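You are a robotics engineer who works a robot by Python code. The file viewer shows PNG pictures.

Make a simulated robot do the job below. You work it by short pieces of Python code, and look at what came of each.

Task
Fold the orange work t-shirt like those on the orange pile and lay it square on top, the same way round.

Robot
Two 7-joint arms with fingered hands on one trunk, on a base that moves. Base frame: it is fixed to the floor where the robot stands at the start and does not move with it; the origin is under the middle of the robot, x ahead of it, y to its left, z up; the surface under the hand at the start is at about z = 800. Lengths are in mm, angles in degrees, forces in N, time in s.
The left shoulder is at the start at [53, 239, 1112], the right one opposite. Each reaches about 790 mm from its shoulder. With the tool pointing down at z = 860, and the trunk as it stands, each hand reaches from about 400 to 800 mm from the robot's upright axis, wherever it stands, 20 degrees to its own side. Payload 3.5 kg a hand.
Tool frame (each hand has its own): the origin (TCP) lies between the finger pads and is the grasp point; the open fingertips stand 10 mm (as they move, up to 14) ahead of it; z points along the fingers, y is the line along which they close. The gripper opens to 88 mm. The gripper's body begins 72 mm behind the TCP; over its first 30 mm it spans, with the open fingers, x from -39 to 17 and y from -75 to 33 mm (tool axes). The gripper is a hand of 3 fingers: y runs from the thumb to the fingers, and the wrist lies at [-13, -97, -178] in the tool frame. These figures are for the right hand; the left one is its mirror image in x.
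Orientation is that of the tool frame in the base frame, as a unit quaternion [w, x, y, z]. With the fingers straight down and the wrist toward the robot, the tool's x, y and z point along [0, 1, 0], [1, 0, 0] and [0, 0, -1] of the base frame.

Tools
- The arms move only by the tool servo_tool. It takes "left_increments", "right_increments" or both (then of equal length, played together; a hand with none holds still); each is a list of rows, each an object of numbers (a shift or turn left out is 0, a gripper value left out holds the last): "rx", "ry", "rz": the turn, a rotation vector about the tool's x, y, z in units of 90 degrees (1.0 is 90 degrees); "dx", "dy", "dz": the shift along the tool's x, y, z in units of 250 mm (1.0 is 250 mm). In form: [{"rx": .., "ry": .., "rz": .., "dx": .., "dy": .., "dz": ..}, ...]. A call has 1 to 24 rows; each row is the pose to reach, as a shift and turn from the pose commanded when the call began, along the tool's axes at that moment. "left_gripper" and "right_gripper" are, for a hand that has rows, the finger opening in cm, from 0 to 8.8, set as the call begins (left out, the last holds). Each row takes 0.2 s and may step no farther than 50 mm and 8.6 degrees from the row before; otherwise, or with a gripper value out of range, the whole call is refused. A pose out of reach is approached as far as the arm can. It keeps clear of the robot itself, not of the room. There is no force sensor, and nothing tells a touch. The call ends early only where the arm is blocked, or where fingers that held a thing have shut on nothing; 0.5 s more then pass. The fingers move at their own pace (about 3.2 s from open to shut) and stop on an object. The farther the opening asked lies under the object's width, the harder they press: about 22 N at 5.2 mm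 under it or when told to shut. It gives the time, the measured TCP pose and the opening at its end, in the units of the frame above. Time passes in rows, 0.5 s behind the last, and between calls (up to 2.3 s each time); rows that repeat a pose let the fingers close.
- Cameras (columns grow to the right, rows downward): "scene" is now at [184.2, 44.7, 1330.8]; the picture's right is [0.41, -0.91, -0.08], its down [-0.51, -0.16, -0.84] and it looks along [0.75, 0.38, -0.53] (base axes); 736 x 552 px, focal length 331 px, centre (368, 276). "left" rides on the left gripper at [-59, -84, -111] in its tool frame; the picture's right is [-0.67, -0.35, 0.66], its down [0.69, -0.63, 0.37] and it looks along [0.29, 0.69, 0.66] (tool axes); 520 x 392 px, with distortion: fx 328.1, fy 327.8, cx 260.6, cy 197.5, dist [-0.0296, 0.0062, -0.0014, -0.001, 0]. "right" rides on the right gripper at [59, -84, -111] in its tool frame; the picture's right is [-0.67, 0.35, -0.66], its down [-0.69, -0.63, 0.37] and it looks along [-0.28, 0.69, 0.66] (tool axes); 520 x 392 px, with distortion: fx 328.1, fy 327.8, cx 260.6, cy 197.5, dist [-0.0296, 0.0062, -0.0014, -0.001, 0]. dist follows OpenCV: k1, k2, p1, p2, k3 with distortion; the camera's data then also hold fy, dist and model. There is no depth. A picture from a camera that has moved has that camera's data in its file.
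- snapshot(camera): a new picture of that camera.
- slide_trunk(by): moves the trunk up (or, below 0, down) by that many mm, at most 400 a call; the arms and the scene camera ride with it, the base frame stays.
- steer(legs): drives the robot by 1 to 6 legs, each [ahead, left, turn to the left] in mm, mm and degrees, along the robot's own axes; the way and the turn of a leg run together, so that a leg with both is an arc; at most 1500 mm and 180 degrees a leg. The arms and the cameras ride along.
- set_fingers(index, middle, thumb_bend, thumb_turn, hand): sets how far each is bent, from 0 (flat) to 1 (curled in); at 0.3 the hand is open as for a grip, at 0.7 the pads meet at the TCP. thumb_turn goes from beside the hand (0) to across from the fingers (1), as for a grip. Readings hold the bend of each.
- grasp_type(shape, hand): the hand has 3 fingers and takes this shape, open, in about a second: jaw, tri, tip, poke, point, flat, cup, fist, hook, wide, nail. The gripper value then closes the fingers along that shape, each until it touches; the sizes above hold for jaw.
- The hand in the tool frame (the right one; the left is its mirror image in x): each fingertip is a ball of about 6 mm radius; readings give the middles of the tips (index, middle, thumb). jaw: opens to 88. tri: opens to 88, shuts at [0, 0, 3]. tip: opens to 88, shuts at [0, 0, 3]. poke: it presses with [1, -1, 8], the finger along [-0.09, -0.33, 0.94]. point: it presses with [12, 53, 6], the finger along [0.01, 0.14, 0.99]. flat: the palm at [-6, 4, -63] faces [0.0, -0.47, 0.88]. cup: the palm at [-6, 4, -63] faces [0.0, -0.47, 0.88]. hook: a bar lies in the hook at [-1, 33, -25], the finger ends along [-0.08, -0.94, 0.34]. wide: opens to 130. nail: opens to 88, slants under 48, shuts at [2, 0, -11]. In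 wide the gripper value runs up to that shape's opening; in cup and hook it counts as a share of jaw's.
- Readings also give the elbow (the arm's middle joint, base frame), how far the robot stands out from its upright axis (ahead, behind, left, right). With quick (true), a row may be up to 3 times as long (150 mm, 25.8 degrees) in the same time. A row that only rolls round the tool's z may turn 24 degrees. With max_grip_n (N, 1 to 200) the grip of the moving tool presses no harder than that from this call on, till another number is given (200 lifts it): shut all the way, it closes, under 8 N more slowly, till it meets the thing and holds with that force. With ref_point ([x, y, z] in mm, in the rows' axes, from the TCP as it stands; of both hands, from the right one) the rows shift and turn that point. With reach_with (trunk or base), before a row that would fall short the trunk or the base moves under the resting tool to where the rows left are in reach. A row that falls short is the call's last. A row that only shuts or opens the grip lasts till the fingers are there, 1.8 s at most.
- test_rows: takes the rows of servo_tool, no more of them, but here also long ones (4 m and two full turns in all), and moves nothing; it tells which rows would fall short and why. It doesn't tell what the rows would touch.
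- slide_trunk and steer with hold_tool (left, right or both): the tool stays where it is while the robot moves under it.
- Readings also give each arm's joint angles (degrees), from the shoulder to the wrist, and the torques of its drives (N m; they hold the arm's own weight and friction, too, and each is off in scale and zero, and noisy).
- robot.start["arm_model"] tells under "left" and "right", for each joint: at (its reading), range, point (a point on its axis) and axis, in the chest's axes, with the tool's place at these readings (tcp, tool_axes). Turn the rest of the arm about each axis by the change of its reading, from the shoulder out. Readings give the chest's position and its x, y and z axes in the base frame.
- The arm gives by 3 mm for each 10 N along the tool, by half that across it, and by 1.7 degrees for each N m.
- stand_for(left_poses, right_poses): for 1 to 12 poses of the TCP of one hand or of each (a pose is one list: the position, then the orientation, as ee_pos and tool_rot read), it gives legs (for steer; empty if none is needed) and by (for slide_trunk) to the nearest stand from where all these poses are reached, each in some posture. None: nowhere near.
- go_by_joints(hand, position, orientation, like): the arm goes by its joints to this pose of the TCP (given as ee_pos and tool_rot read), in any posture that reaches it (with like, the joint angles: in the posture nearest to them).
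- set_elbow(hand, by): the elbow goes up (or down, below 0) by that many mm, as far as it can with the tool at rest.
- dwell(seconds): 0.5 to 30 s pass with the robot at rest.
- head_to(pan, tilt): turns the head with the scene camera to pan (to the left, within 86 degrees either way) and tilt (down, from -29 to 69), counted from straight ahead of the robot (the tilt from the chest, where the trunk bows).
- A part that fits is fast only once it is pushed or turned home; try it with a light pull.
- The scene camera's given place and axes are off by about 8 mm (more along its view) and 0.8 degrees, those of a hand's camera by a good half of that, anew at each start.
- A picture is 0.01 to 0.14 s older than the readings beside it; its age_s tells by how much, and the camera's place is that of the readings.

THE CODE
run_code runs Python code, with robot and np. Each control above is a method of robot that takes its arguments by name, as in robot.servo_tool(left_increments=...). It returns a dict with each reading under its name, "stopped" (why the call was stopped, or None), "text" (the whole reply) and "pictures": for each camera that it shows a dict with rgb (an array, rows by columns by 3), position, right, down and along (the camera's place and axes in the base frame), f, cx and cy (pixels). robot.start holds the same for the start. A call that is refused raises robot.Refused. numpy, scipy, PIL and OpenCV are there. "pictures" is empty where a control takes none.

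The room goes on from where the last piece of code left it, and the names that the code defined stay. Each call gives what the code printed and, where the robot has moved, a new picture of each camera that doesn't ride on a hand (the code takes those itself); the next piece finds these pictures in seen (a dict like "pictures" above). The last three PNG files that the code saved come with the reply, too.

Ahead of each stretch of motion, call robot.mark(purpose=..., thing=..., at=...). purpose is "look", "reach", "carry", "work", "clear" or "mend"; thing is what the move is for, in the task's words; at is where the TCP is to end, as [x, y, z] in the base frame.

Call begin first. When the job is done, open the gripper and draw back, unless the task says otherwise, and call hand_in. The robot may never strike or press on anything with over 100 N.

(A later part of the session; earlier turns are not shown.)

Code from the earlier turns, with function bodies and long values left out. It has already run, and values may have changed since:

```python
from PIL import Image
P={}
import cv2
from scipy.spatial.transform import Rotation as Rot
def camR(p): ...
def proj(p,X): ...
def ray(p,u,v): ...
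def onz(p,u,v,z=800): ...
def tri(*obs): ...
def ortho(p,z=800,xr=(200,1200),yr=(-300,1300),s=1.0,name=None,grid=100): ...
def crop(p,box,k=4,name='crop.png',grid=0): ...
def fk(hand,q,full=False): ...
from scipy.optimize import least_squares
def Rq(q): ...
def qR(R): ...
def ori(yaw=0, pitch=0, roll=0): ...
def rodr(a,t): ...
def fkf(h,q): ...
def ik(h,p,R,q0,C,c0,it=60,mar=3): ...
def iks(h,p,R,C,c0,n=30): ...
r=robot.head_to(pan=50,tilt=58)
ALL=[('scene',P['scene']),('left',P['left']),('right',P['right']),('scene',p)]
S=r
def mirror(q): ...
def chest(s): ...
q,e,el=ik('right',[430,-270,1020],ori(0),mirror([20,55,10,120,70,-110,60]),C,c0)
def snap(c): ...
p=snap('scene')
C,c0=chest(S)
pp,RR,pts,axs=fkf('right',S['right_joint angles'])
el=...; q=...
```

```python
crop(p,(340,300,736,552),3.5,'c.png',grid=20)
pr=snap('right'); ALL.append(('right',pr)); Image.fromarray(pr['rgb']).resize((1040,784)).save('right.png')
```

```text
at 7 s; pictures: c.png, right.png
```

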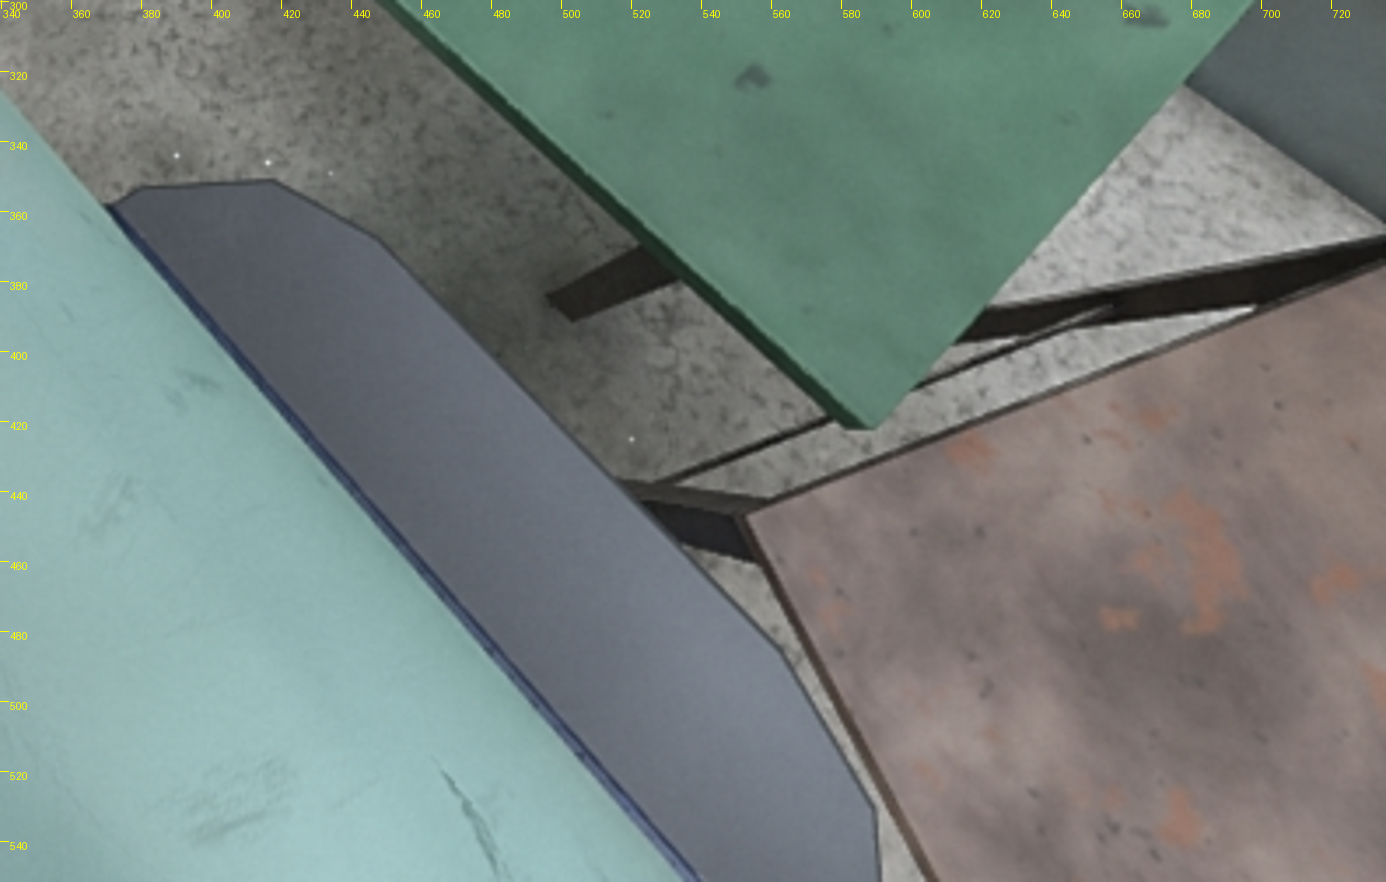

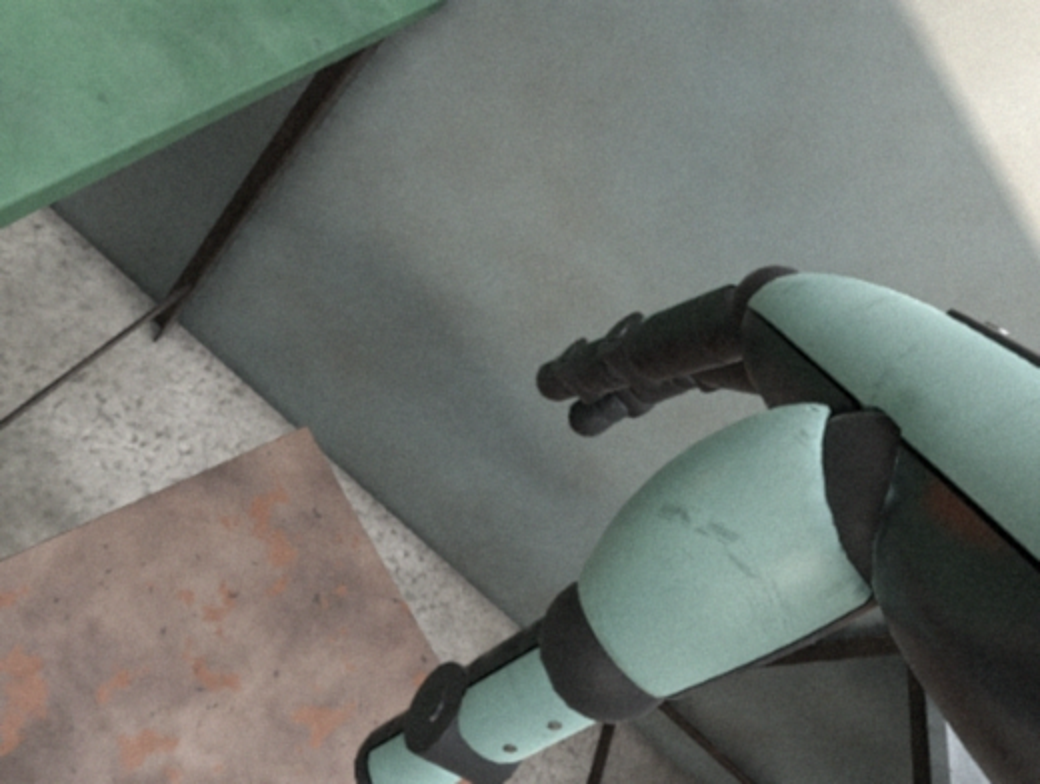

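```python
for z in (200,400,500,600,700,800):
    print(z,[onz(p,*uv,z)[:2].round() for uv in [(379,353),(418,351),(447,368),(562,485),(589,531)]])
print([onz(p,*uv,z).round() for uv in[(496,384),(503,391)] for z in (0,)])
print('chest outline',[[onz(p,*uv,z)[:2].round() for uv in [(340,325),(370,358),(540,552)]] for z in(800,900,1000,1100,1150)])
```

```text
200 [array([188., 309.]), array([286., 228.]), array([316., 130.]), array([ 318., -276.]), array([ 286., -376.])]
400 [array([177., 263.]), array([257., 197.]), array([281., 117.]), array([ 283., -215.]), array([ 257., -296.])]
500 [array([172., 239.]), array([243., 181.]), array([264., 110.]), array([ 266., -184.]), array([ 243., -256.])]
600 [array([167., 216.]), array([228., 165.]), array([247., 103.]), array([ 248., -153.]), array([ 228., -216.])]
700 [array([161., 193.]), array([214., 150.]), array([230.,  97.]), array([ 231., -122.]), array([ 214., -176.])]
800 [array([156., 170.]), array([199., 134.]), array([212.,  90.]), array([214., -92.]), array([ 199., -136.])]
[array([437.,  -9.,   0.]), array([436., -41.,   0.])]
chest outline [[array([139., 243.]), array([141., 173.]), array([ 143., -116.])], [array([137., 204.]), array([139., 149.]), array([140., -80.])], [array([135., 166.]), array([136., 125.]), array([137., -44.])], [array([133., 128.]), array([134., 101.]), array([135.,  -8.])], [array([132., 109.]), array([132.,  89.]), array([133.,  10.])]]
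at 7 s; pictures: none, as the robot has not moved
```

```python
def brief(r):
    global S
    S=r
    print('t',r['clock'],'stopped',r['stopped'],'base',r['robot x, y, heading'],'trunk',r['trunk travel left (down, up)'],'chest',r['chest position'],'head',r['head pan, tilt'])
    for h in('left','right'):
        print(' ',h,r[h+'_ee_pos'],r[h+'_tool_rot'],'open',r[h+'_opening'],'q',r[h+'_joint angles'],'el',r[h+'_elbow'])
    known=('clock','left_','right_','trunk','robot x','stands','chest','head pan')
    for l in r['text'].split('\n'):
        if not l.startswith(known): print('  !',l)
robot.mark(purpose='reach',thing='orange work t-shirt',at=[430,30,1020])
r=robot.steer(legs=[[0,300,0]]); brief(r)
r=robot.head_to(pan=8,tilt=42); brief(r)
def snaps(save=True,k=2):
    out={}
    for c in('scene','left','right'):
        out[c]=snap(c); ALL.append((c,out[c]))
        if save:
            im=Image.fromarray(out[c]['rgb']); im.resize((int(im.width*k),int(im.height*k)),Image.BICUBIC).save(c+'.png')
    return out
P1=snaps()
```

```text
t 9.7 stopped None base [1.2, 298.1, 0.0] trunk [-190.0, 264.0] chest [27.5, 298.3, 1111.4] head [49.9, 58.1]
  left [317.2, 748.9, 1051.5] [0.001, 0.707, 0.707, -0.002] open 87.6 q [-40.3, 75.7, 77.3, 129.3, 122.3, -95.2, 48.1] el [-32.0, 826.0, 1107.0]
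  right [430.5, 28.5, 1020.4] [0.001, 0.706, 0.708, -0.001] open 87.9 q [44.9, 70.8, -3.6, 136.6, 113.2, -128.8, 102.1] el [220.0, -204.0, 1050.0]
t 11.2 stopped None base [1.2, 298.1, 0.0] trunk [-190.0, 264.0] chest [27.5, 297.1, 1111.4] head [7.9, 42.0]
  left [317.3, 747.7, 1052.0] [0.0, 0.707, 0.707, -0.001] open 87.6 q [-40.3, 75.7, 77.3, 129.3, 122.3, -95.2, 48.1] el [-32.0, 826.0, 1107.0]
  right [430.5, 27.3, 1020.0] [0.001, 0.706, 0.708, -0.001] open 87.9 q [44.8, 70.8, -3.5, 136.6, 113.2, -128.8, 102.1] el [219.0, -204.0, 1050.0]
at 11 s; pictures: scene, scene.png, left.png, right.png
```

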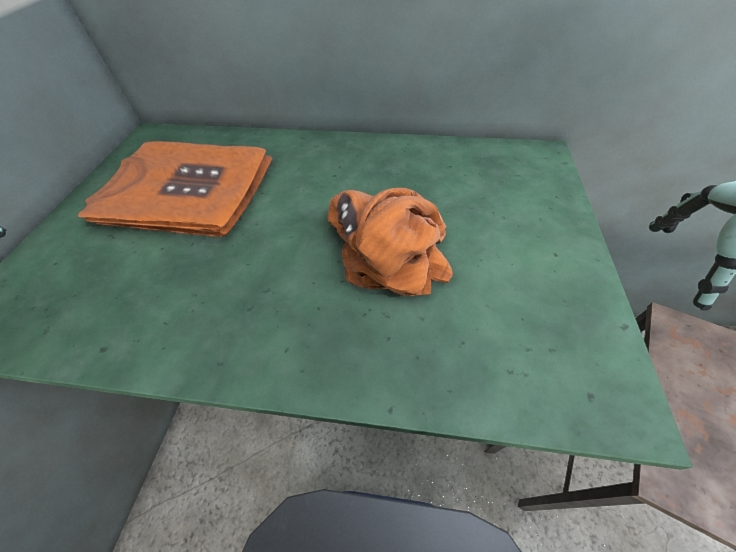

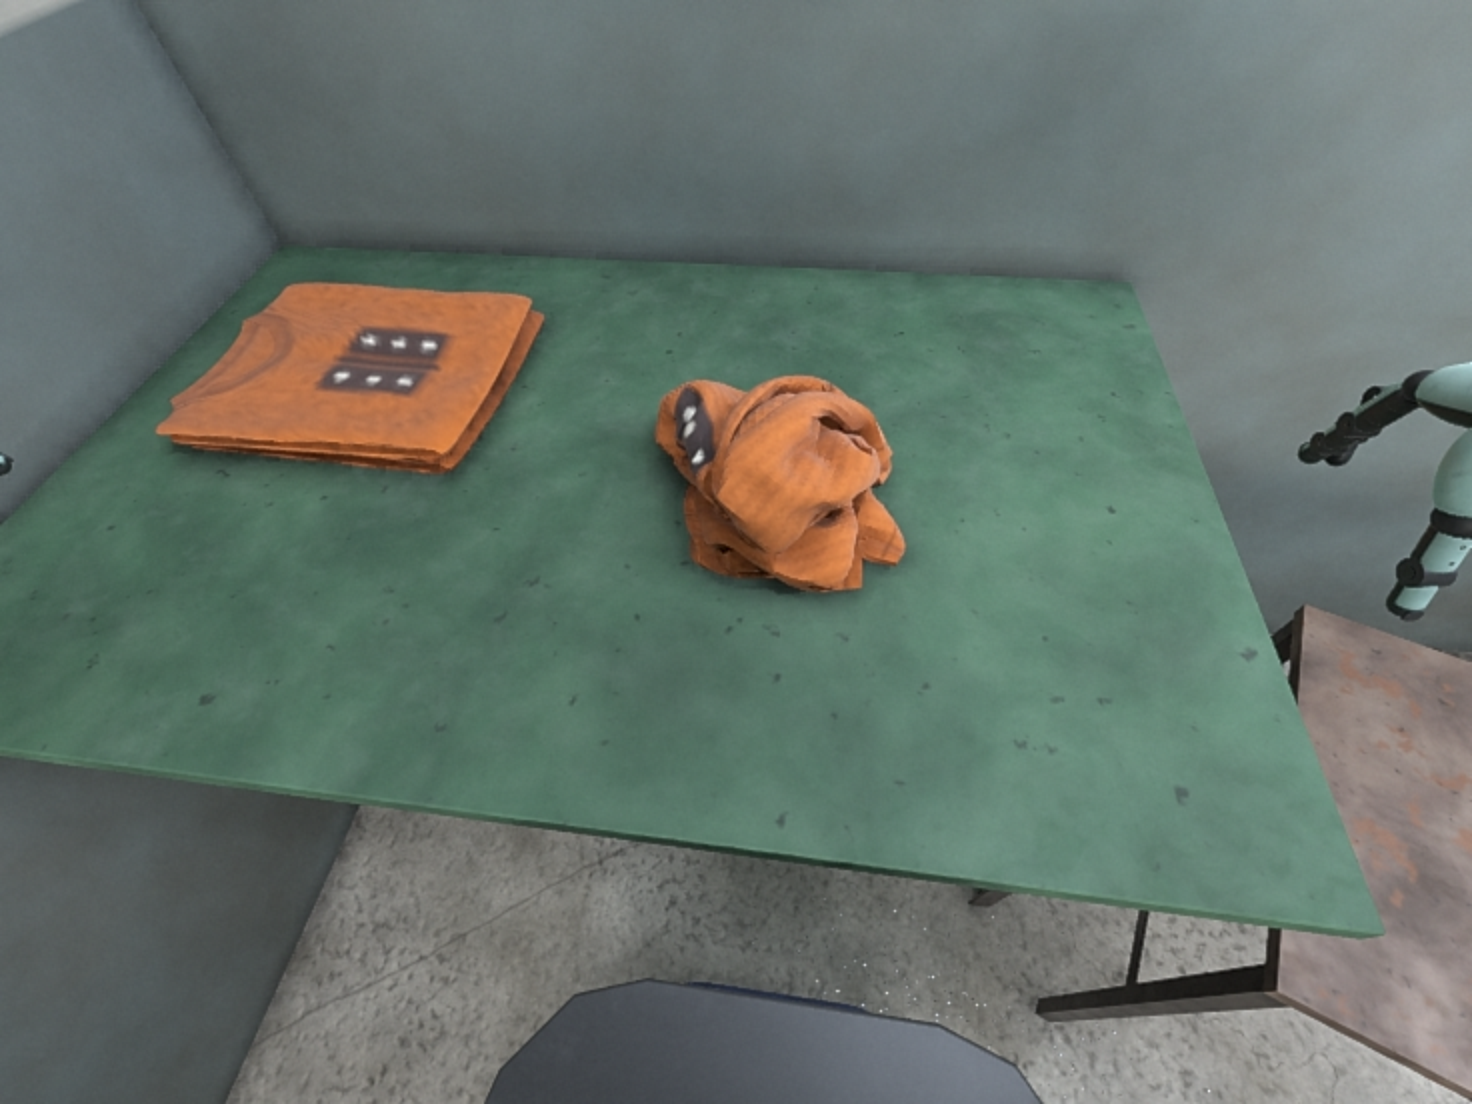

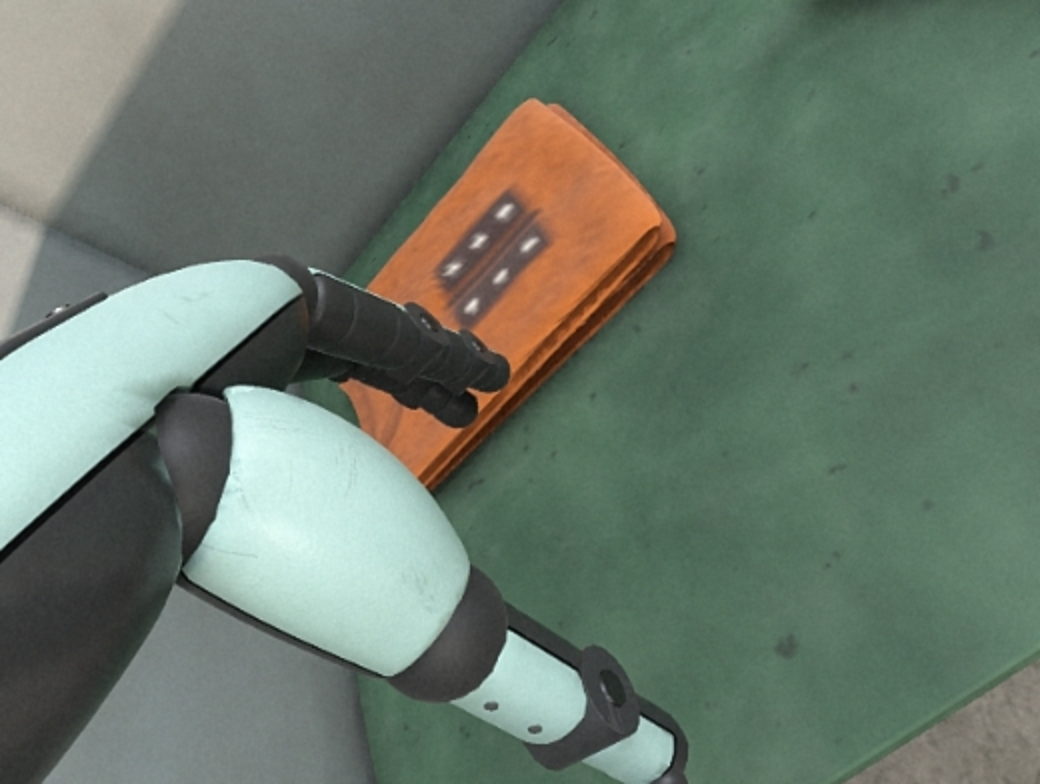

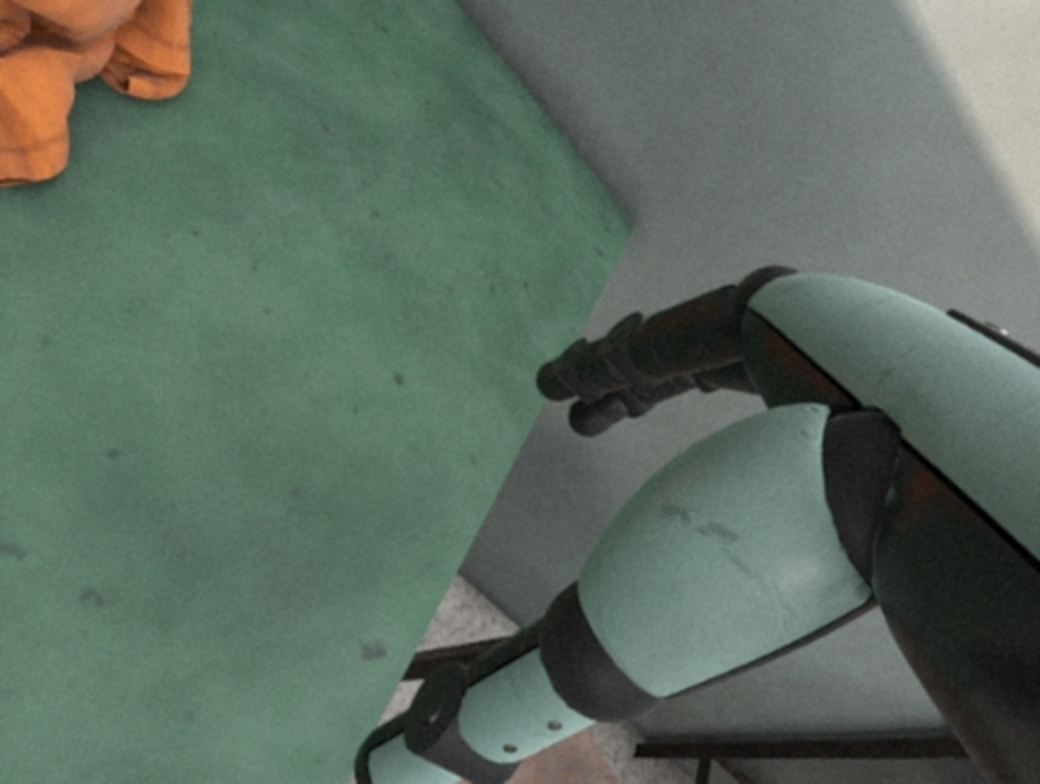

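```python
CAL={'scene':np.zeros(6),'left':np.zeros(6),'right':np.zeros(6)}; ZT=800.
def cor(c,p,cal=None):
    v=(cal or CAL)[c]; R=camR(p); q=dict(p)
    q['position']=np.array(p['position'])+v[:3]@R
    R2=Rot.from_rotvec(np.radians(v[3:])).as_matrix()@R
    q['right'],q['down'],q['along']=R2; q['cam']=c; q['raw']=p
    return q
XR=(290,1020);YR=(-70,1090)
def hp(c,p):
    q=cor(c,p); im=np.array(ortho(q,z=ZT,xr=XR,yr=YR,grid=0)).astype(np.float32)
    g=cv2.GaussianBlur(im,(0,0),2)
    m=(g[...,1]>g[...,0]*1.18)&(g[...,1]>g[...,2]*1.08)&(g[...,1]>40)
    m=cv2.erode(m.astype(np.uint8),np.ones((15,15)))
    L=np.log(im.sum(2)+5); mf=m.astype(np.float32)
    h=cv2.GaussianBlur(L,(0,0),2)-cv2.GaussianBlur(L*mf,(0,0),12)/(cv2.GaussianBlur(mf,(0,0),12)+1e-4)
    return (h*mf).astype(np.float32),m,q
def matches(views,w=36,sr=30):
    H=[hp(c,p) for c,p in views];M=[]
    for i in range(len(views)):
      for j in range(i+1,len(views)):
        a,ma,qa=H[i];b,mb,qb=H[j]
        for r_ in range(w,a.shape[0]-w,50):
          for c_ in range(w,a.shape[1]-w,50):
            if ma[r_-w:r_+w,c_-w:c_+w].mean()<.97 or mb[r_-w:r_+w,c_-w:c_+w].mean()<.97: continue
            r0=max(0,r_-w-sr);c0_=max(0,c_-w-sr)
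            cc=cv2.matchTemplate(b[r0:r_+w+sr,c0_:c_+w+sr],a[r_-w:r_+w,c_-w:c_+w],cv2.TM_CCOEFF_NORMED)
            _,mx,_,(u,v)=cv2.minMaxLoc(cc)
            if mx<0.65 or u in(0,cc.shape[1]-1) or v in(0,cc.shape[0]-1):continue
            du=.5*(cc[v,u-1]-cc[v,u+1])/(cc[v,u-1]-2*cc[v,u]+cc[v,u+1]);dv=.5*(cc[v-1,u]-cc[v+1,u])/(cc[v-1,u]-2*cc[v,u]+cc[v+1,u])
            A=[XR[1]-r_,YR[1]-c_,ZT];B=[XR[1]-(r0+v+dv+w),YR[1]-(c0_+u+du+w),ZT]
            M.append((i,j,ray(qa,*proj(qa,A))@camR(qa).T,ray(qb,*proj(qb,B))@camR(qb).T))
    return M
def calib(views,M,extra=None):
    I=np.array([m[0] for m in M]);J=np.array([m[1] for m in M]);DA=np.array([m[2] for m in M]);DB=np.array([m[3] for m in M])
    def f(x):
        cal={'scene':x[:6],'left':x[6:12],'right':x[12:18]};z=x[18]
        Q=[cor(c,p,cal) for c,p in views];Rs=np.array([camR(q) for q in Q]);Os=np.array([q['position'] for q in Q])
        def hit(I,D):
            d=np.einsum('ni,nij->nj',D,Rs[I]);o=Os[I];return (o+d*((z-o[:,2])/d[:,2])[:,None])[:,:2]
        res=(hit(I,DA)-hit(J,DB)).ravel()/3
        pri=np.r_[x[:6]/[5,5,8,.6,.6,.6],x[6:12]/[3,3,4,.35,.35,.35],x[12:18]/[3,3,4,.35,.35,.35],(z-800)/10]
        ex=extra(cal,z) if extra else []
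        return np.r_[res,pri,ex]
    o=least_squares(f,np.r_[CAL['scene'],CAL['left'],CAL['right'],ZT],loss='soft_l1')
    return o.x,np.median(np.abs(o.fun[:2*len(M)]))*3
M=matches(ALL);print(len(M),sorted({(m[0],m[1]) for m in M}))
x,e=calib(ALL,M);print(x.round(2),e)
CAL={'scene':x[:6],'left':x[6:12],'right':x[12:18]};ZT=x[18]
M=matches(ALL,sr=10);x,e=calib(ALL,M);print(len(M),x.round(2),e)
CAL={'scene':x[:6],'left':x[6:12],'right':x[12:18]};ZT=x[18]
# check: own fingertips in hand cameras
for h in('left','right'):
    T=np.array(S[h+'_fingertips'])@Rq(S[h+'_tool_rot']).T+S[h+'_ee_pos']
    print(h,proj(P1[h],T).round(1).tolist(),proj(cor(h,P1[h]),T).round(1).tolist(),'scene',proj(P1['scene'],T).round(1).tolist(),proj(cor('scene',P1['scene']),T).round(1).tolist())
```

```text
1092 [(0, 1), (0, 2), (0, 3), (0, 4), (0, 6), (0, 7), (0, 8), (1, 3), (1, 4), (1, 6), (1, 7), (2, 3), (2, 4), (2, 6), (2, 8), (3, 4), (3, 6), (3, 7), (3, 8), (4, 6), (4, 7), (4, 8), (6, 7), (6, 8)]
[-1.2900e+00  3.6800e+00  3.6500e+00  9.2000e-01  5.0000e-02 -4.4000e-01
  1.2100e+00 -8.7000e-01  5.7200e+00  3.9000e-01  4.7000e-01 -9.0000e-02
 -8.3400e+00 -1.0070e+01  1.2300e+00  7.5000e-01 -1.1400e+00  1.0700e+00
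  8.0022e+02] 0.2647274455155042
1189 [-1.1400e+00  3.5800e+00  3.6400e+00  9.1000e-01  6.0000e-02 -4.5000e-01
  1.9900e+00 -1.6700e+00  5.5900e+00  4.6000e-01  5.7000e-01 -1.0000e-01
 -7.7200e+00 -9.1100e+00  1.4200e+00  6.3000e-01 -1.0600e+00  9.9000e-01
  8.0043e+02] 0.25693087089103983
left [[245.4, 186.5], [230.8, 202.3], [324.0, 364.7]] [[244.5, 186.6], [229.6, 202.9], [324.7, 374.7]] scene [[-0.9, 238.6], [-9.7, 237.5], [-94.5, 317.3]] [[-4.0, 232.4], [-12.9, 231.5], [-96.8, 312.0]]
right [[273.9, 184.2], [290.8, 200.9], [196.3, 363.1]] [[282.0, 197.5], [298.3, 214.0], [208.9, 386.1]] scene [[651.7, 238.0], [664.8, 238.5], [698.0, 311.8]] [[656.3, 226.8], [669.7, 227.2], [703.5, 300.5]]
at 11 s; pictures: none, as the robot has not moved
```

```python
S1=S
TIPOBS=[]
def tips(s,h): return np.array(s[h+'_fingertips'])@Rq(s[h+'_tool_rot']).T+s[h+'_ee_pos']
TIPOBS+=[('left',P1['left'],tips(S,'left')[0],(245.5,185.5)),('left',P1['left'],tips(S,'left')[1],(229.5,203.5)),
 ('right',P1['right'],tips(S,'right')[0],(277.5,190)),('right',P1['right'],tips(S,'right')[1],(294,208)),
 ('scene',P1['scene'],tips(S,'right')[0],(654.5,226.5)),('scene',P1['scene'],tips(S,'right')[2],(703,301.5))]
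def extra(cal,z): return np.concatenate([(proj(cor(c,p,cal),X)-uv)/1.0 for c,p,X,uv in TIPOBS for _ in range(3)])
x,e=calib(ALL,M,extra);np.set_printoptions(suppress=True,linewidth=160);print(x.round(2),e)
CAL={'scene':x[:6],'left':x[6:12],'right':x[12:18]};ZT=x[18]
print(extra(CAL,ZT).reshape(-1,6)[:,:2].round(1))
Q0={c:cor(c,P[c]) for c in P};Q1={c:cor(c,P1[c]) for c in P1}
a=crop(P1['scene'],(70,130,280,245),6.5,'c.png',grid=20)
b=crop(P1['left'],(160,40,350,250),5.5,'c2.png',grid=20)
```

```text
[ -0.61   3.55   3.49   0.92   0.05  -0.46   1.6   -1.53   5.66   0.4    0.5   -0.09  -4.21  -5.49   2.39   0.39  -0.7    0.72 800.54] 0.29865105716133655
[[-0.7  1.2]
 [ 0.4 -0.6]
 [ 0.3  2.1]
 [ 0.5  0.9]
 [ 1.2  0.3]
 [-0.3 -1.1]]
at 11 s; pictures: c.png, c2.png
```

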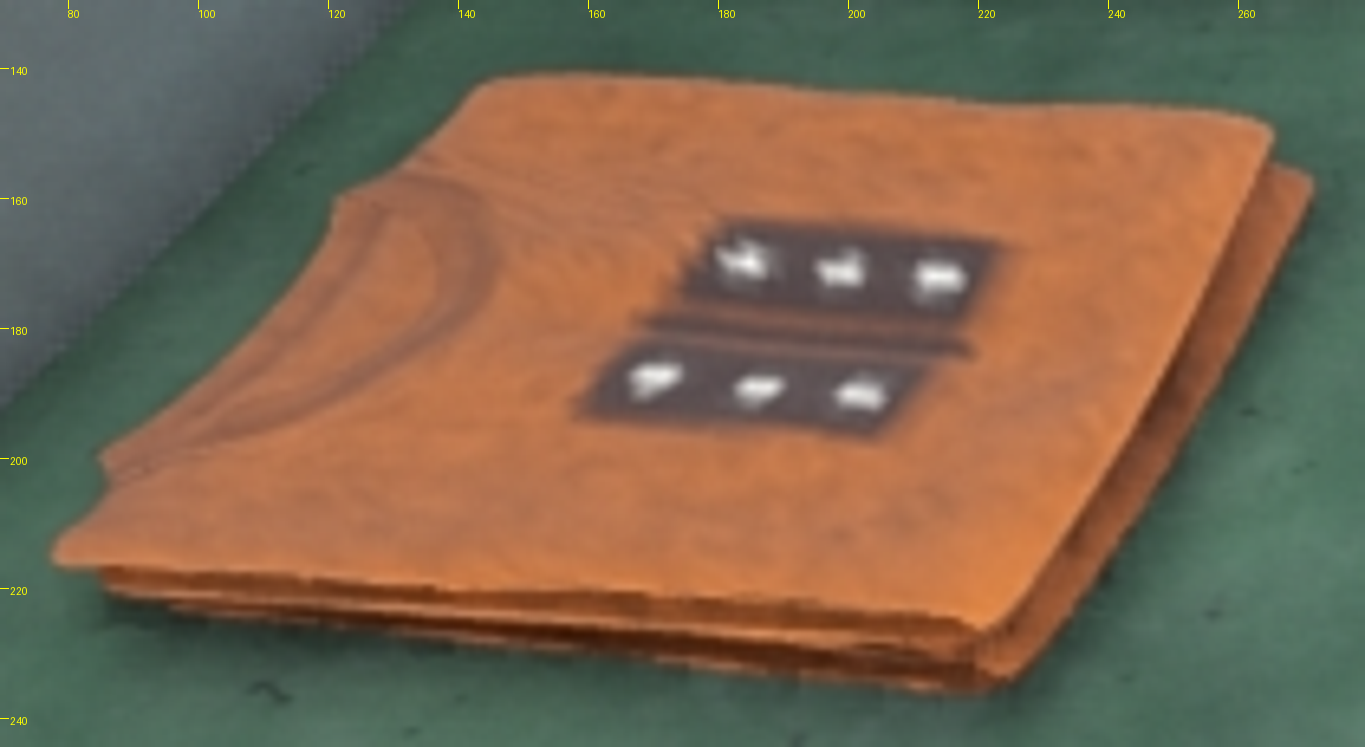

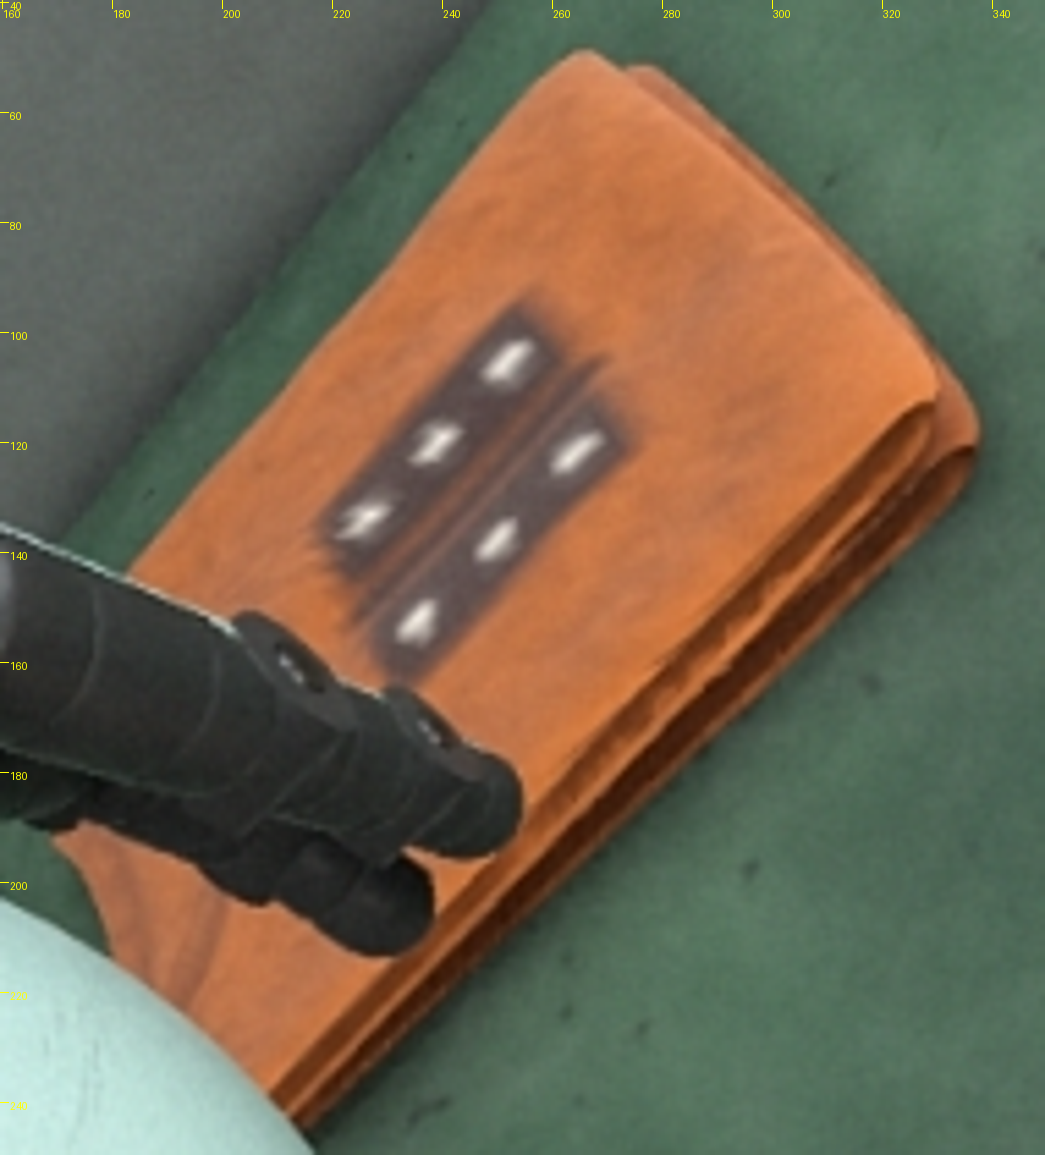

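```python
sc=[(183.5,169.3),(198.7,170.7),(213.7,171.5),(170,187.3),(186,188.7),(201.7,189.7)]
lf=[(225.3,133.7),(238.5,120),(251.7,105),(235.3,152.3),(249.5,137.5),(264.3,121.3)]
for a,b in zip(sc,lf):
    X,e=tri((Q1['scene'],*a),(Q1['left'],*b));print(X.round(1),np.round(e,1))
ortho(Q1['scene'],z=828,xr=(520,1050),yr=(580,1120),s=2,name='o1.png',grid=50)
a=crop(P1['scene'],(320,180,462,305),6,None,grid=20)
b=crop(P1['right'],(0,0,110,100),7,None,grid=20)
W=Image.new('RGB',(a.width+b.width,max(a.height,b.height)));W.paste(a,(0,0));W.paste(b,(a.width,0));W.save('c.png')
ortho(Q1['scene'],z=800,xr=(200,1100),yr=(-150,1150),s=1,name='o2.png')
```

```text
[765.6 834.5 837. ] [0. 0.]
[766.8 798.7 834.2] [0.3 0.3]
[766.7 761.7 834.2] [0.6 0.6]
[700.9 834.7 836.8] [0.1 0.1]
[702.1 798.7 834.5] [0.2 0.2]
[700.7 760.8 835.4] [0.5 0.5]
at 11 s; pictures: o1.png, c.png, o2.png
```

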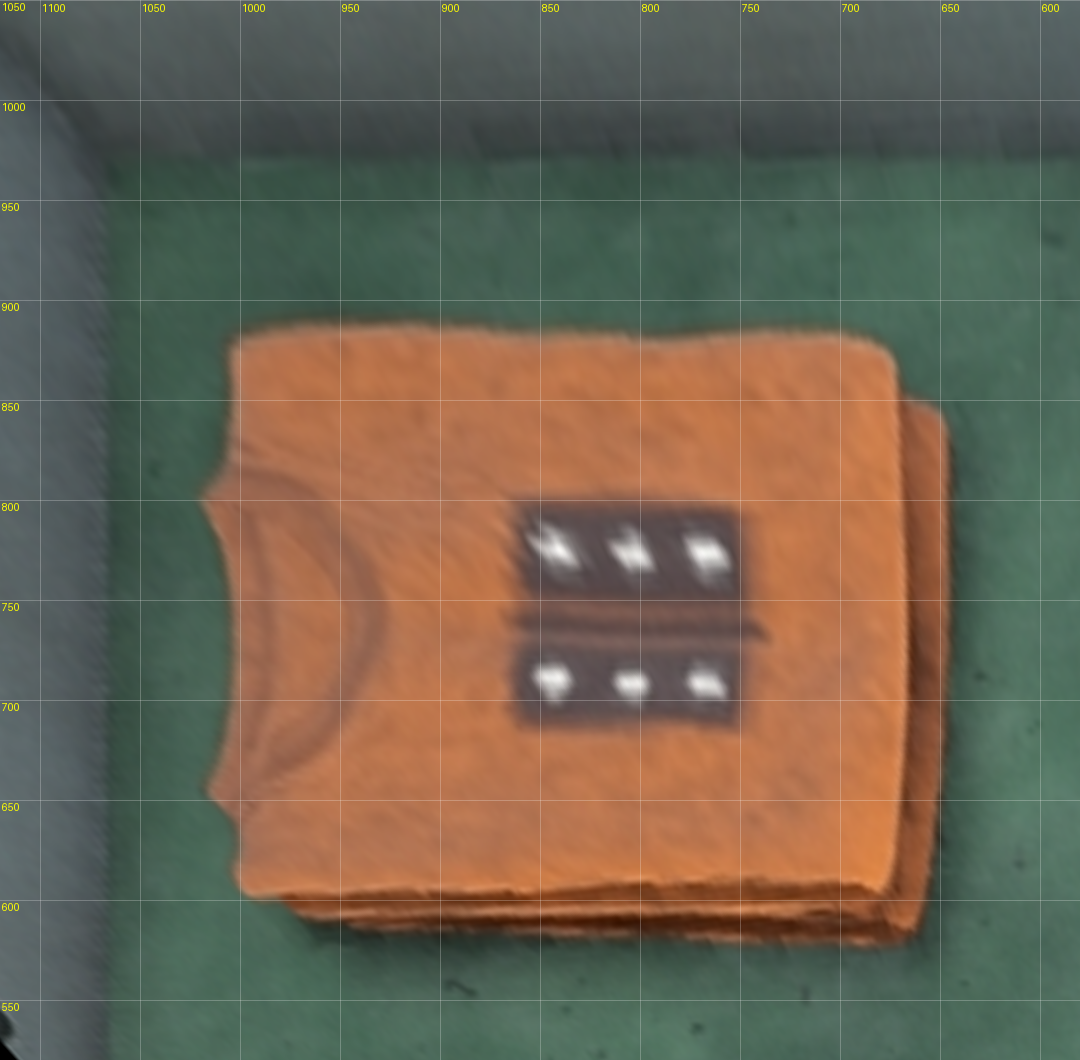

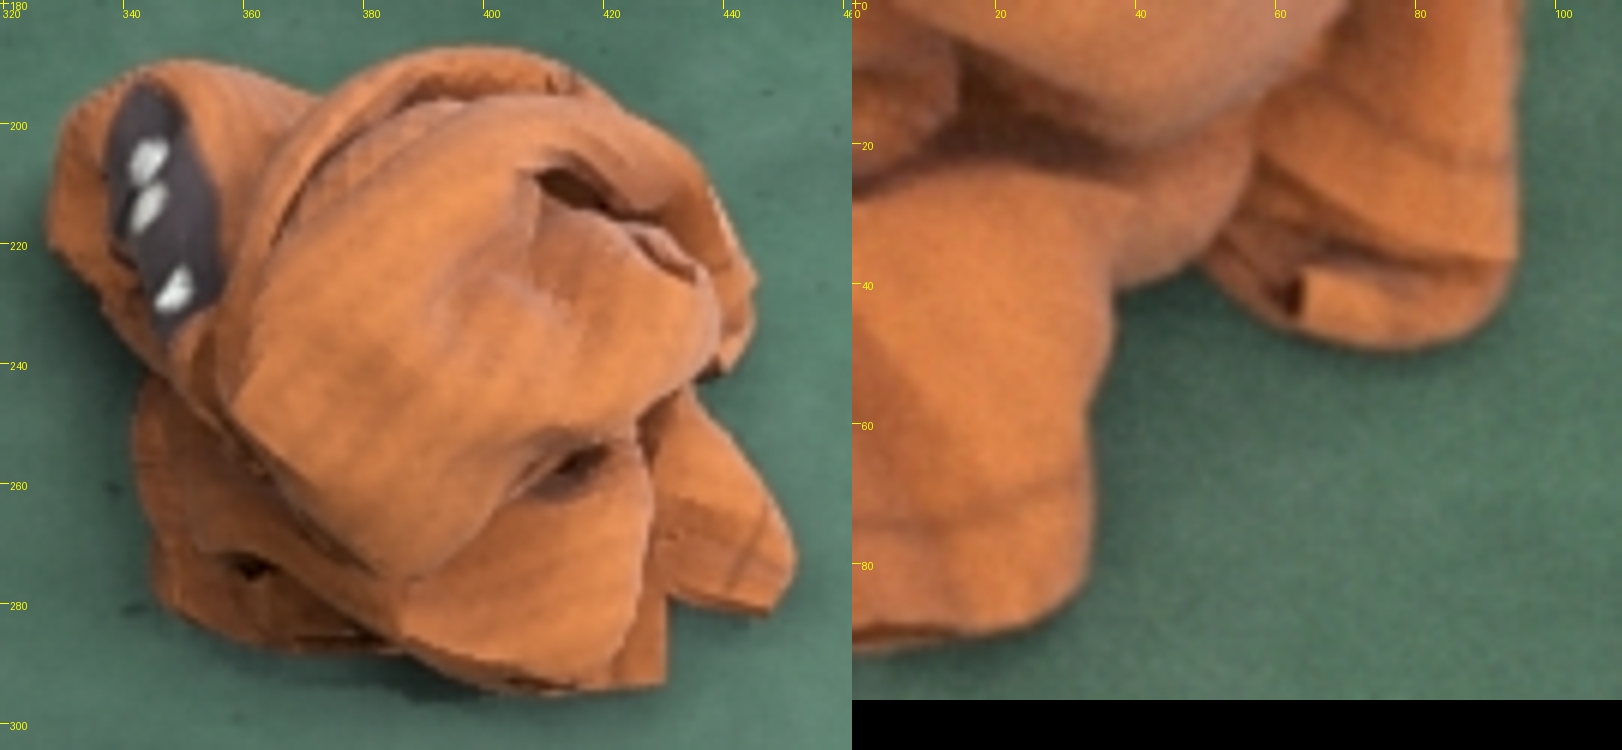

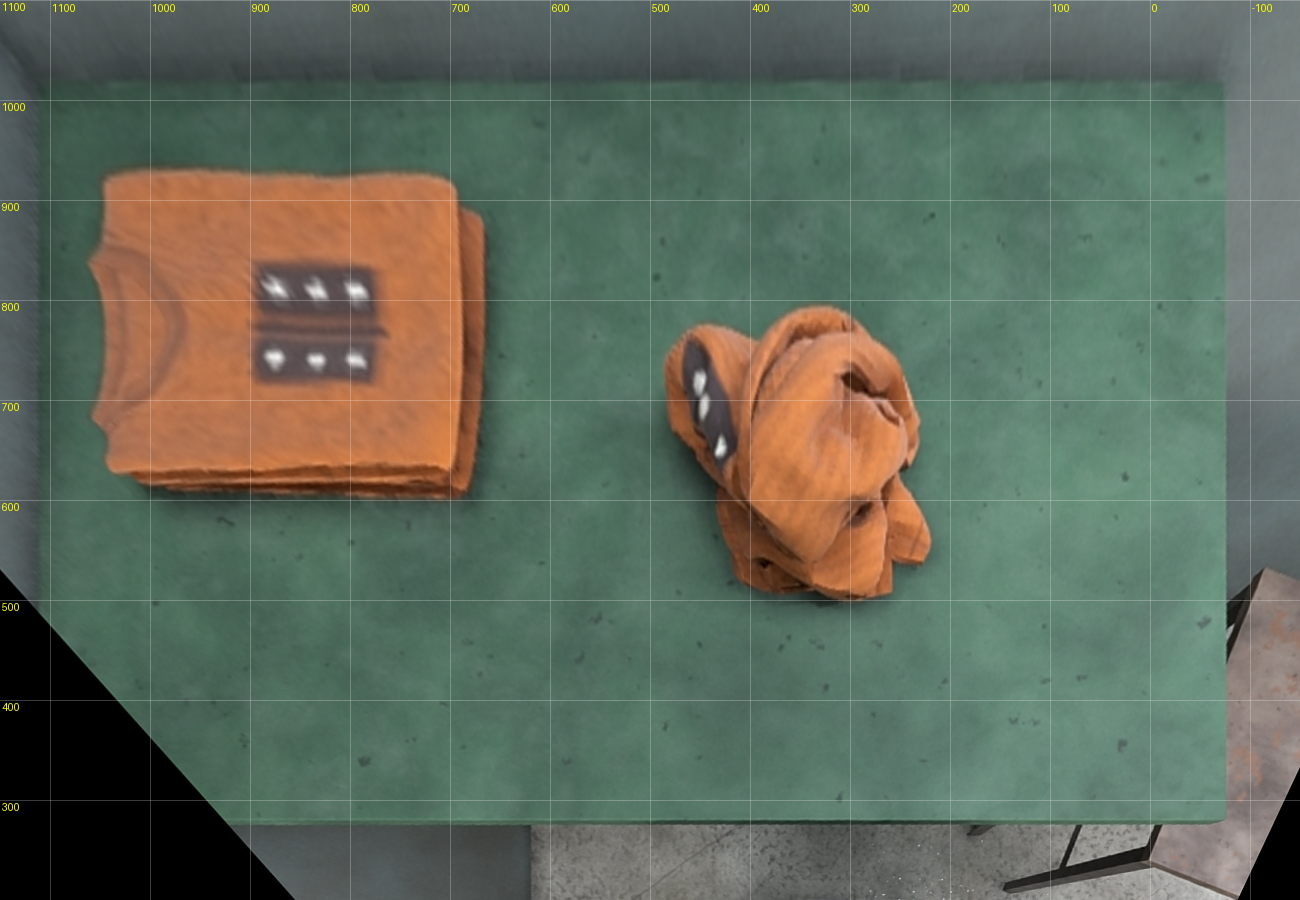

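```python
from scipy.interpolate import PchipInterpolator,CubicSpline
from scipy.spatial.transform import Slerp
CMD={}
def sync(hs=('left','right')):
    for h in hs: CMD[h]=(np.array(S[h+'_ee_pos'],float),Rq(S[h+'_tool_rot']))
sync()
def plan(left=None,right=None,v=45,w=8.0,ease=2.0,start=None,n=None):
    K={h:k for h,k in(('left',left),('right',right)) if k}
    st=start or CMD; m=len(next(iter(K.values())))
    Ps={};Rs={}
    for h,k in K.items():
        ps=[st[h][0]];rs=[st[h][1]]
        for e in k:
            if isinstance(e,tuple): ps.append(np.array(e[0],float));rs.append(e[1])
            else: ps.append(np.array(e,float));rs.append(rs[-1])
        Ps[h]=np.array(ps);Rs[h]=Rot.from_matrix(np.array(rs))
    def cost(Pd,Rd): return np.max([np.maximum(np.linalg.norm(np.diff(Pd[h],axis=0),axis=1)/v,np.degrees((Rd[h][:-1].inv()*Rd[h][1:]).magnitude())/w) for h in K],axis=0)
    t=np.r_[0,np.cumsum(cost(Ps,Rs)+1e-3)]
    F={h:(PchipInterpolator(t,Ps[h]),Slerp(t,Rs[h])) for h in K}
    td=np.linspace(0,t[-1],600); c=np.r_[0,np.cumsum(cost({h:F[h][0](td) for h in K},{h:F[h][1](td) for h in K})+1e-9)]
    N=n or max(1,int(np.ceil(c[-1]+ease*(1 if c[-1]>1.5 else 0.5))))
    while True:
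        i=np.arange(N); wt=np.minimum(1,np.minimum(i+1,N-i)/(ease+1.)); 
        if c[-1]/wt.sum()*wt.max()<=1.0 or n: break
        N+=1
    ts=np.clip(np.interp(np.cumsum(wt)/wt.sum()*c[-1],c,td),0,t[-1])
    return {h:list(zip(F[h][0](ts),F[h][1](ts).as_matrix())) for h in K}
def rows(h,poses,st=None):
    p0,R0=(st or CMD)[h];out=[]
    for p_,R in poses:
        d=R0.T@(p_-p0)/250;r_=np.degrees(Rot.from_matrix(R0.T@R).as_rotvec())/90
        out.append(dict(dx=float(d[0]),dy=float(d[1]),dz=float(d[2]),rx=float(r_[0]),ry=float(r_[1]),rz=float(r_[2])))
    return out
def test(T):
    n=len(next(iter(T.values()))); idx=np.unique(np.linspace(0,n-1,min(n,24)).round().astype(int))
    r=robot.test_rows(**{h+'_increments':rows(h,[T[h][i] for i in idx]) for h in T}); print(n,'rows:',r['text']); return r
def run(T,lg=None,rg=None,quiet=False,**kw):
    global S
    n=len(next(iter(T.values()))); nc=-(-n//24); b=np.linspace(0,n,nc+1).round().astype(int)
    for a_,b_ in zip(b[:-1],b[1:]):
        arg={h+'_increments':rows(h,T[h][a_:b_]) for h in T}
        if lg is not None: arg['left_gripper']=lg
        if rg is not None: arg['right_gripper']=rg
        r=robot.servo_tool(**arg,**kw); S=r; bad=False
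        for h in T:
            CMD[h]=T[h][b_-1]; err=np.linalg.norm(np.array(r[h+'_ee_pos'])-CMD[h][0]); ae=np.degrees(Rot.from_matrix(Rq(r[h+'_tool_rot']).T@CMD[h][1]).magnitude())
            if err>12 or ae>5: print('OFF',h,round(err,1),round(ae,1)); bad=True
        if r['stopped'] or bad:
            brief(r); sync(tuple(T)); return False
    if not quiet: brief(r)
    return True
def hold(hs,n=1): return {h:[CMD[h]]*n for h in hs}
def cat(*Ts): return {h:sum([T[h] for T in Ts],[]) for h in Ts[0]}
def ends(T): return {**CMD,**{h:T[h][-1] for h in T}}
def shots(cams=('scene','left','right'),save=(),k=2):
    out={}
    for c in cams:
        out[c]=cor(c,snap(c))
        if c in save:
            im=Image.fromarray(out[c]['rgb']); im.resize((int(im.width*k),int(im.height*k)),Image.BICUBIC).save(c+'.png')
    return out
print(tri((Q1['scene'],451.5,270),(Q0['scene'],386.5,383),(Q1['right'],33,80),(Q0['left'],456.5,44)))
print(tri((Q1['scene'],447.5,281.5),(Q0['scene'],378,394),(Q0['left'],460,52)))
print(tri((Q1['scene'],430,293),(Q0['scene'],357,401.5),(Q0['left'],456,82)))
print(tri((Q1['scene'],358,247),(Q0['scene'],294,344),(Q0['left'],333,117)))
```

```text
(array([558.17436485, 220.91832417, 808.18697547]), [1.1266235262114674, 2.149006072124942, 6.628860577022084, 9.02209437084689])
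(array([532.55532389, 228.5966314 , 807.94721441]), [1.011587750155643, 0.4903185568223842, 1.0337660703532625])
(array([506.0264462 , 259.19975478, 805.40064624]), [0.6628838038038676, 0.4707850931671948, 1.002561321617871])
(array([518.7473501 , 384.71859129, 897.33891591]), [0.28723970802440857, 0.1949250143307699, 0.4106447140261226])
at 11 s; pictures: none, as the robot has not moved
```

```python
robot.mark(purpose='reach',thing='hemmed end of the orange t-shirt',at=[552,234,811])
T=plan(right=[([510,160,950],ori(0)),([550,230,880],ori(0))]); test(T); run(T)
Q2=shots(save=('right',))
crop(Q2['scene'],(320,160,560,320),5,'c.png',grid=20)
```

```text
9 rows: every row is in reach
right fingertips at the last pose, as now bent (base frame): [[599.0, 235.0, 879.0], [600.0, 221.0, 878.0], [500.0, 230.0, 879.0]]
t 13.6 stopped None base [1.2, 298.1, 0.0] trunk [-190.0, 264.0] chest [28.1, 298.0, 1111.5] head [7.9, 42.0]
  left [317.3, 748.3, 1051.8] [0.0, 0.707, 0.707, -0.001] open 87.6 q [-40.3, 75.6, 77.4, 129.5, 122.4, -95.2, 48.2] el [-32.0, 826.0, 1107.0]
  right [550.8, 230.5, 880.1] [0.0, 0.707, 0.707, 0.0] open 87.9 q [61.0, 30.0, -41.4, 105.1, 66.9, -119.5, 100.0] el [331.0, -24.0, 958.0]
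  ! right joints allow a turn about the tool's z of: [30.0, -170.0]
at 14 s; pictures: scene, right.png, c.png
```

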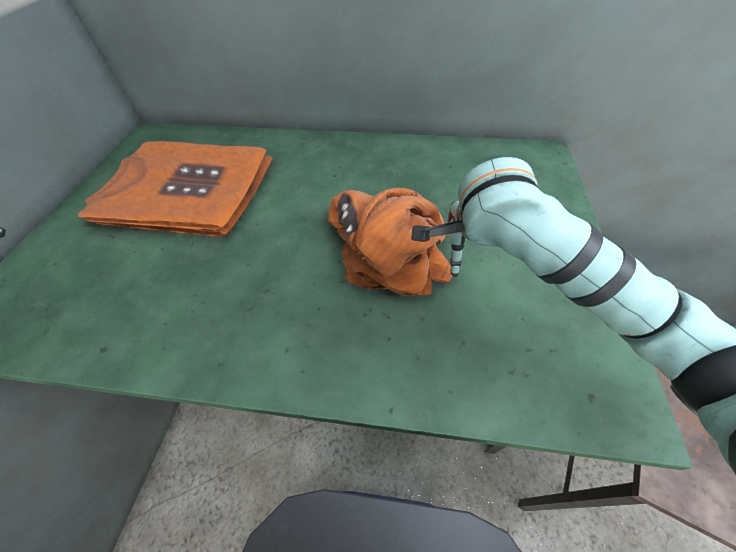

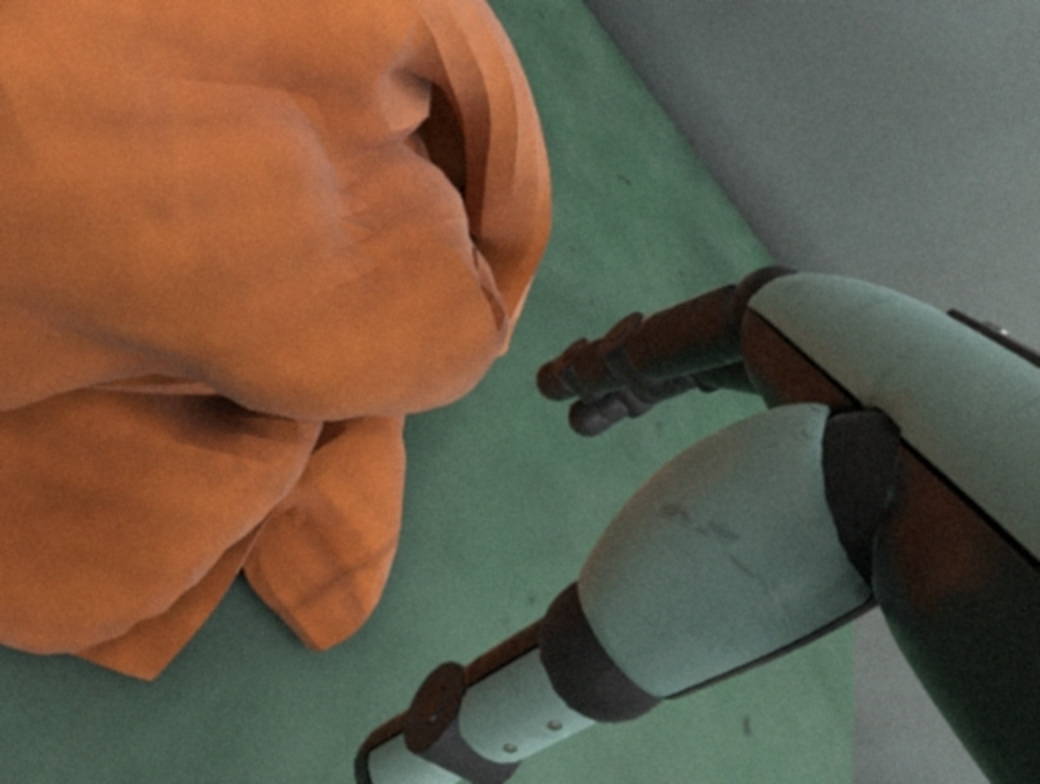

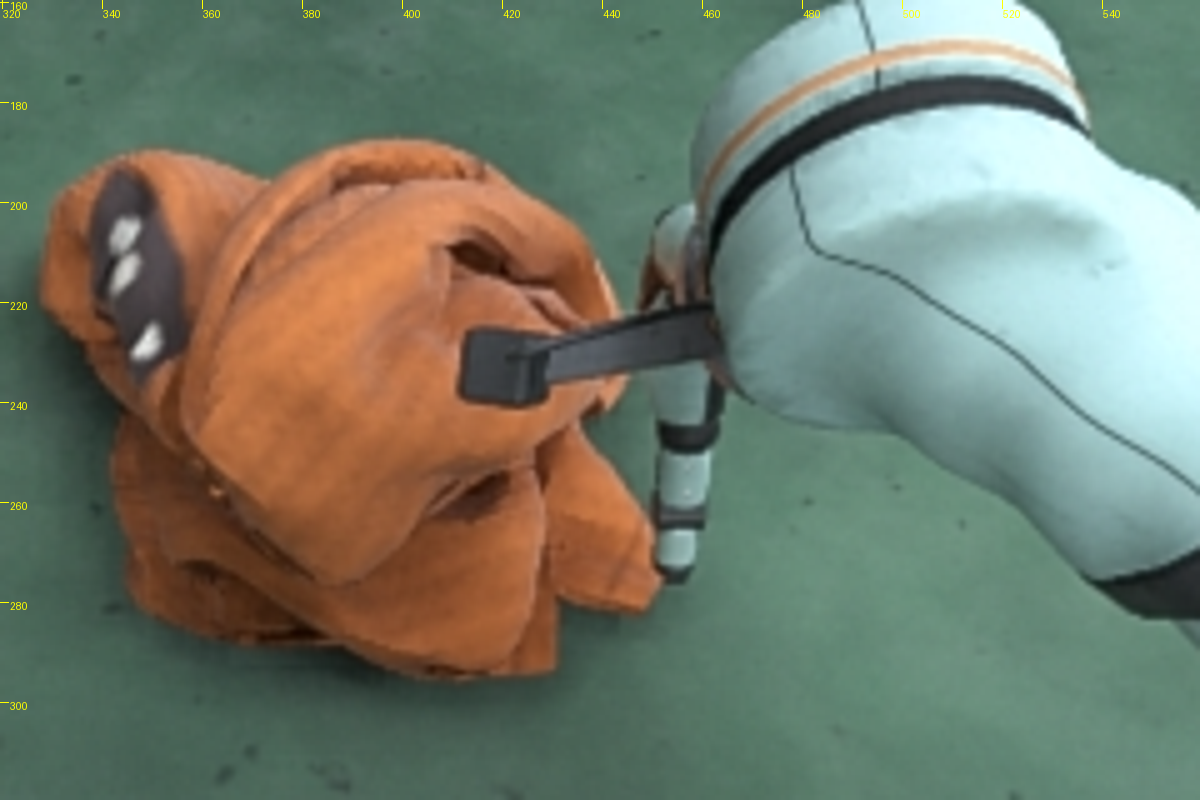

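```python
print(onz(Q2['right'],160,324,807),onz(Q2['right'],190,295,810),onz(Q2['right'],172,285,818))
T=plan(right=[([553,239,812],ori(0))],v=30); run(T,rg=7.5)
run(hold(['right'],2),rg=0)
print(S['right_bend'],S['right_fingertips'])
Q3=shots(save=('right',))
```

```text
[531.76290721 227.8125886  807.        ] [554.52722894 222.50208595 810.        ] [548.48170344 238.07946287 818.        ]
t 14.9 stopped None base [1.2, 298.1, 0.0] trunk [-190.0, 264.0] chest [28.1, 298.1, 1111.5] head [7.9, 42.0]
  left [317.4, 748.3, 1051.7] [0.0, 0.707, 0.707, -0.001] open 87.6 q [-40.3, 75.6, 77.4, 129.5, 122.4, -95.2, 48.2] el [-32.0, 826.0, 1107.0]
  right [553.3, 239.7, 812.4] [0.0, 0.707, 0.707, 0.0] open 74.8 q [56.4, 27.8, -46.6, 99.4, 54.4, -106.8, 95.0] el [315.0, -18.0, 933.0]
  ! right joints allow a turn about the tool's z of: [70.0, -150.0]
t 18.5 stopped None base [1.2, 298.1, 0.0] trunk [-190.0, 264.0] chest [28.0, 298.1, 1111.5] head [7.9, 42.0]
  left [317.3, 748.3, 1051.7] [0.0, 0.707, 0.707, -0.001] open 87.6 q [-40.3, 75.7, 77.4, 129.4, 122.4, -95.2, 48.2] el [-32.0, 826.0, 1107.0]
  right [553.2, 239.5, 812.2] [0.0, 0.707, 0.707, 0.0] open 0.0 q [56.4, 27.9, -46.6, 99.4, 54.4, -106.8, 95.0] el [315.0, -19.0, 933.0]
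  ! right joints allow a turn about the tool's z of: [70.0, -150.0]
[0.7, 0.7, 0.7, 1.0] [[4.9, 0.4, 2.7], [-7.6, 3.7, 4.1], [-1.4, -11.4, 3.7]]
at 18 s; pictures: scene, right.png
```

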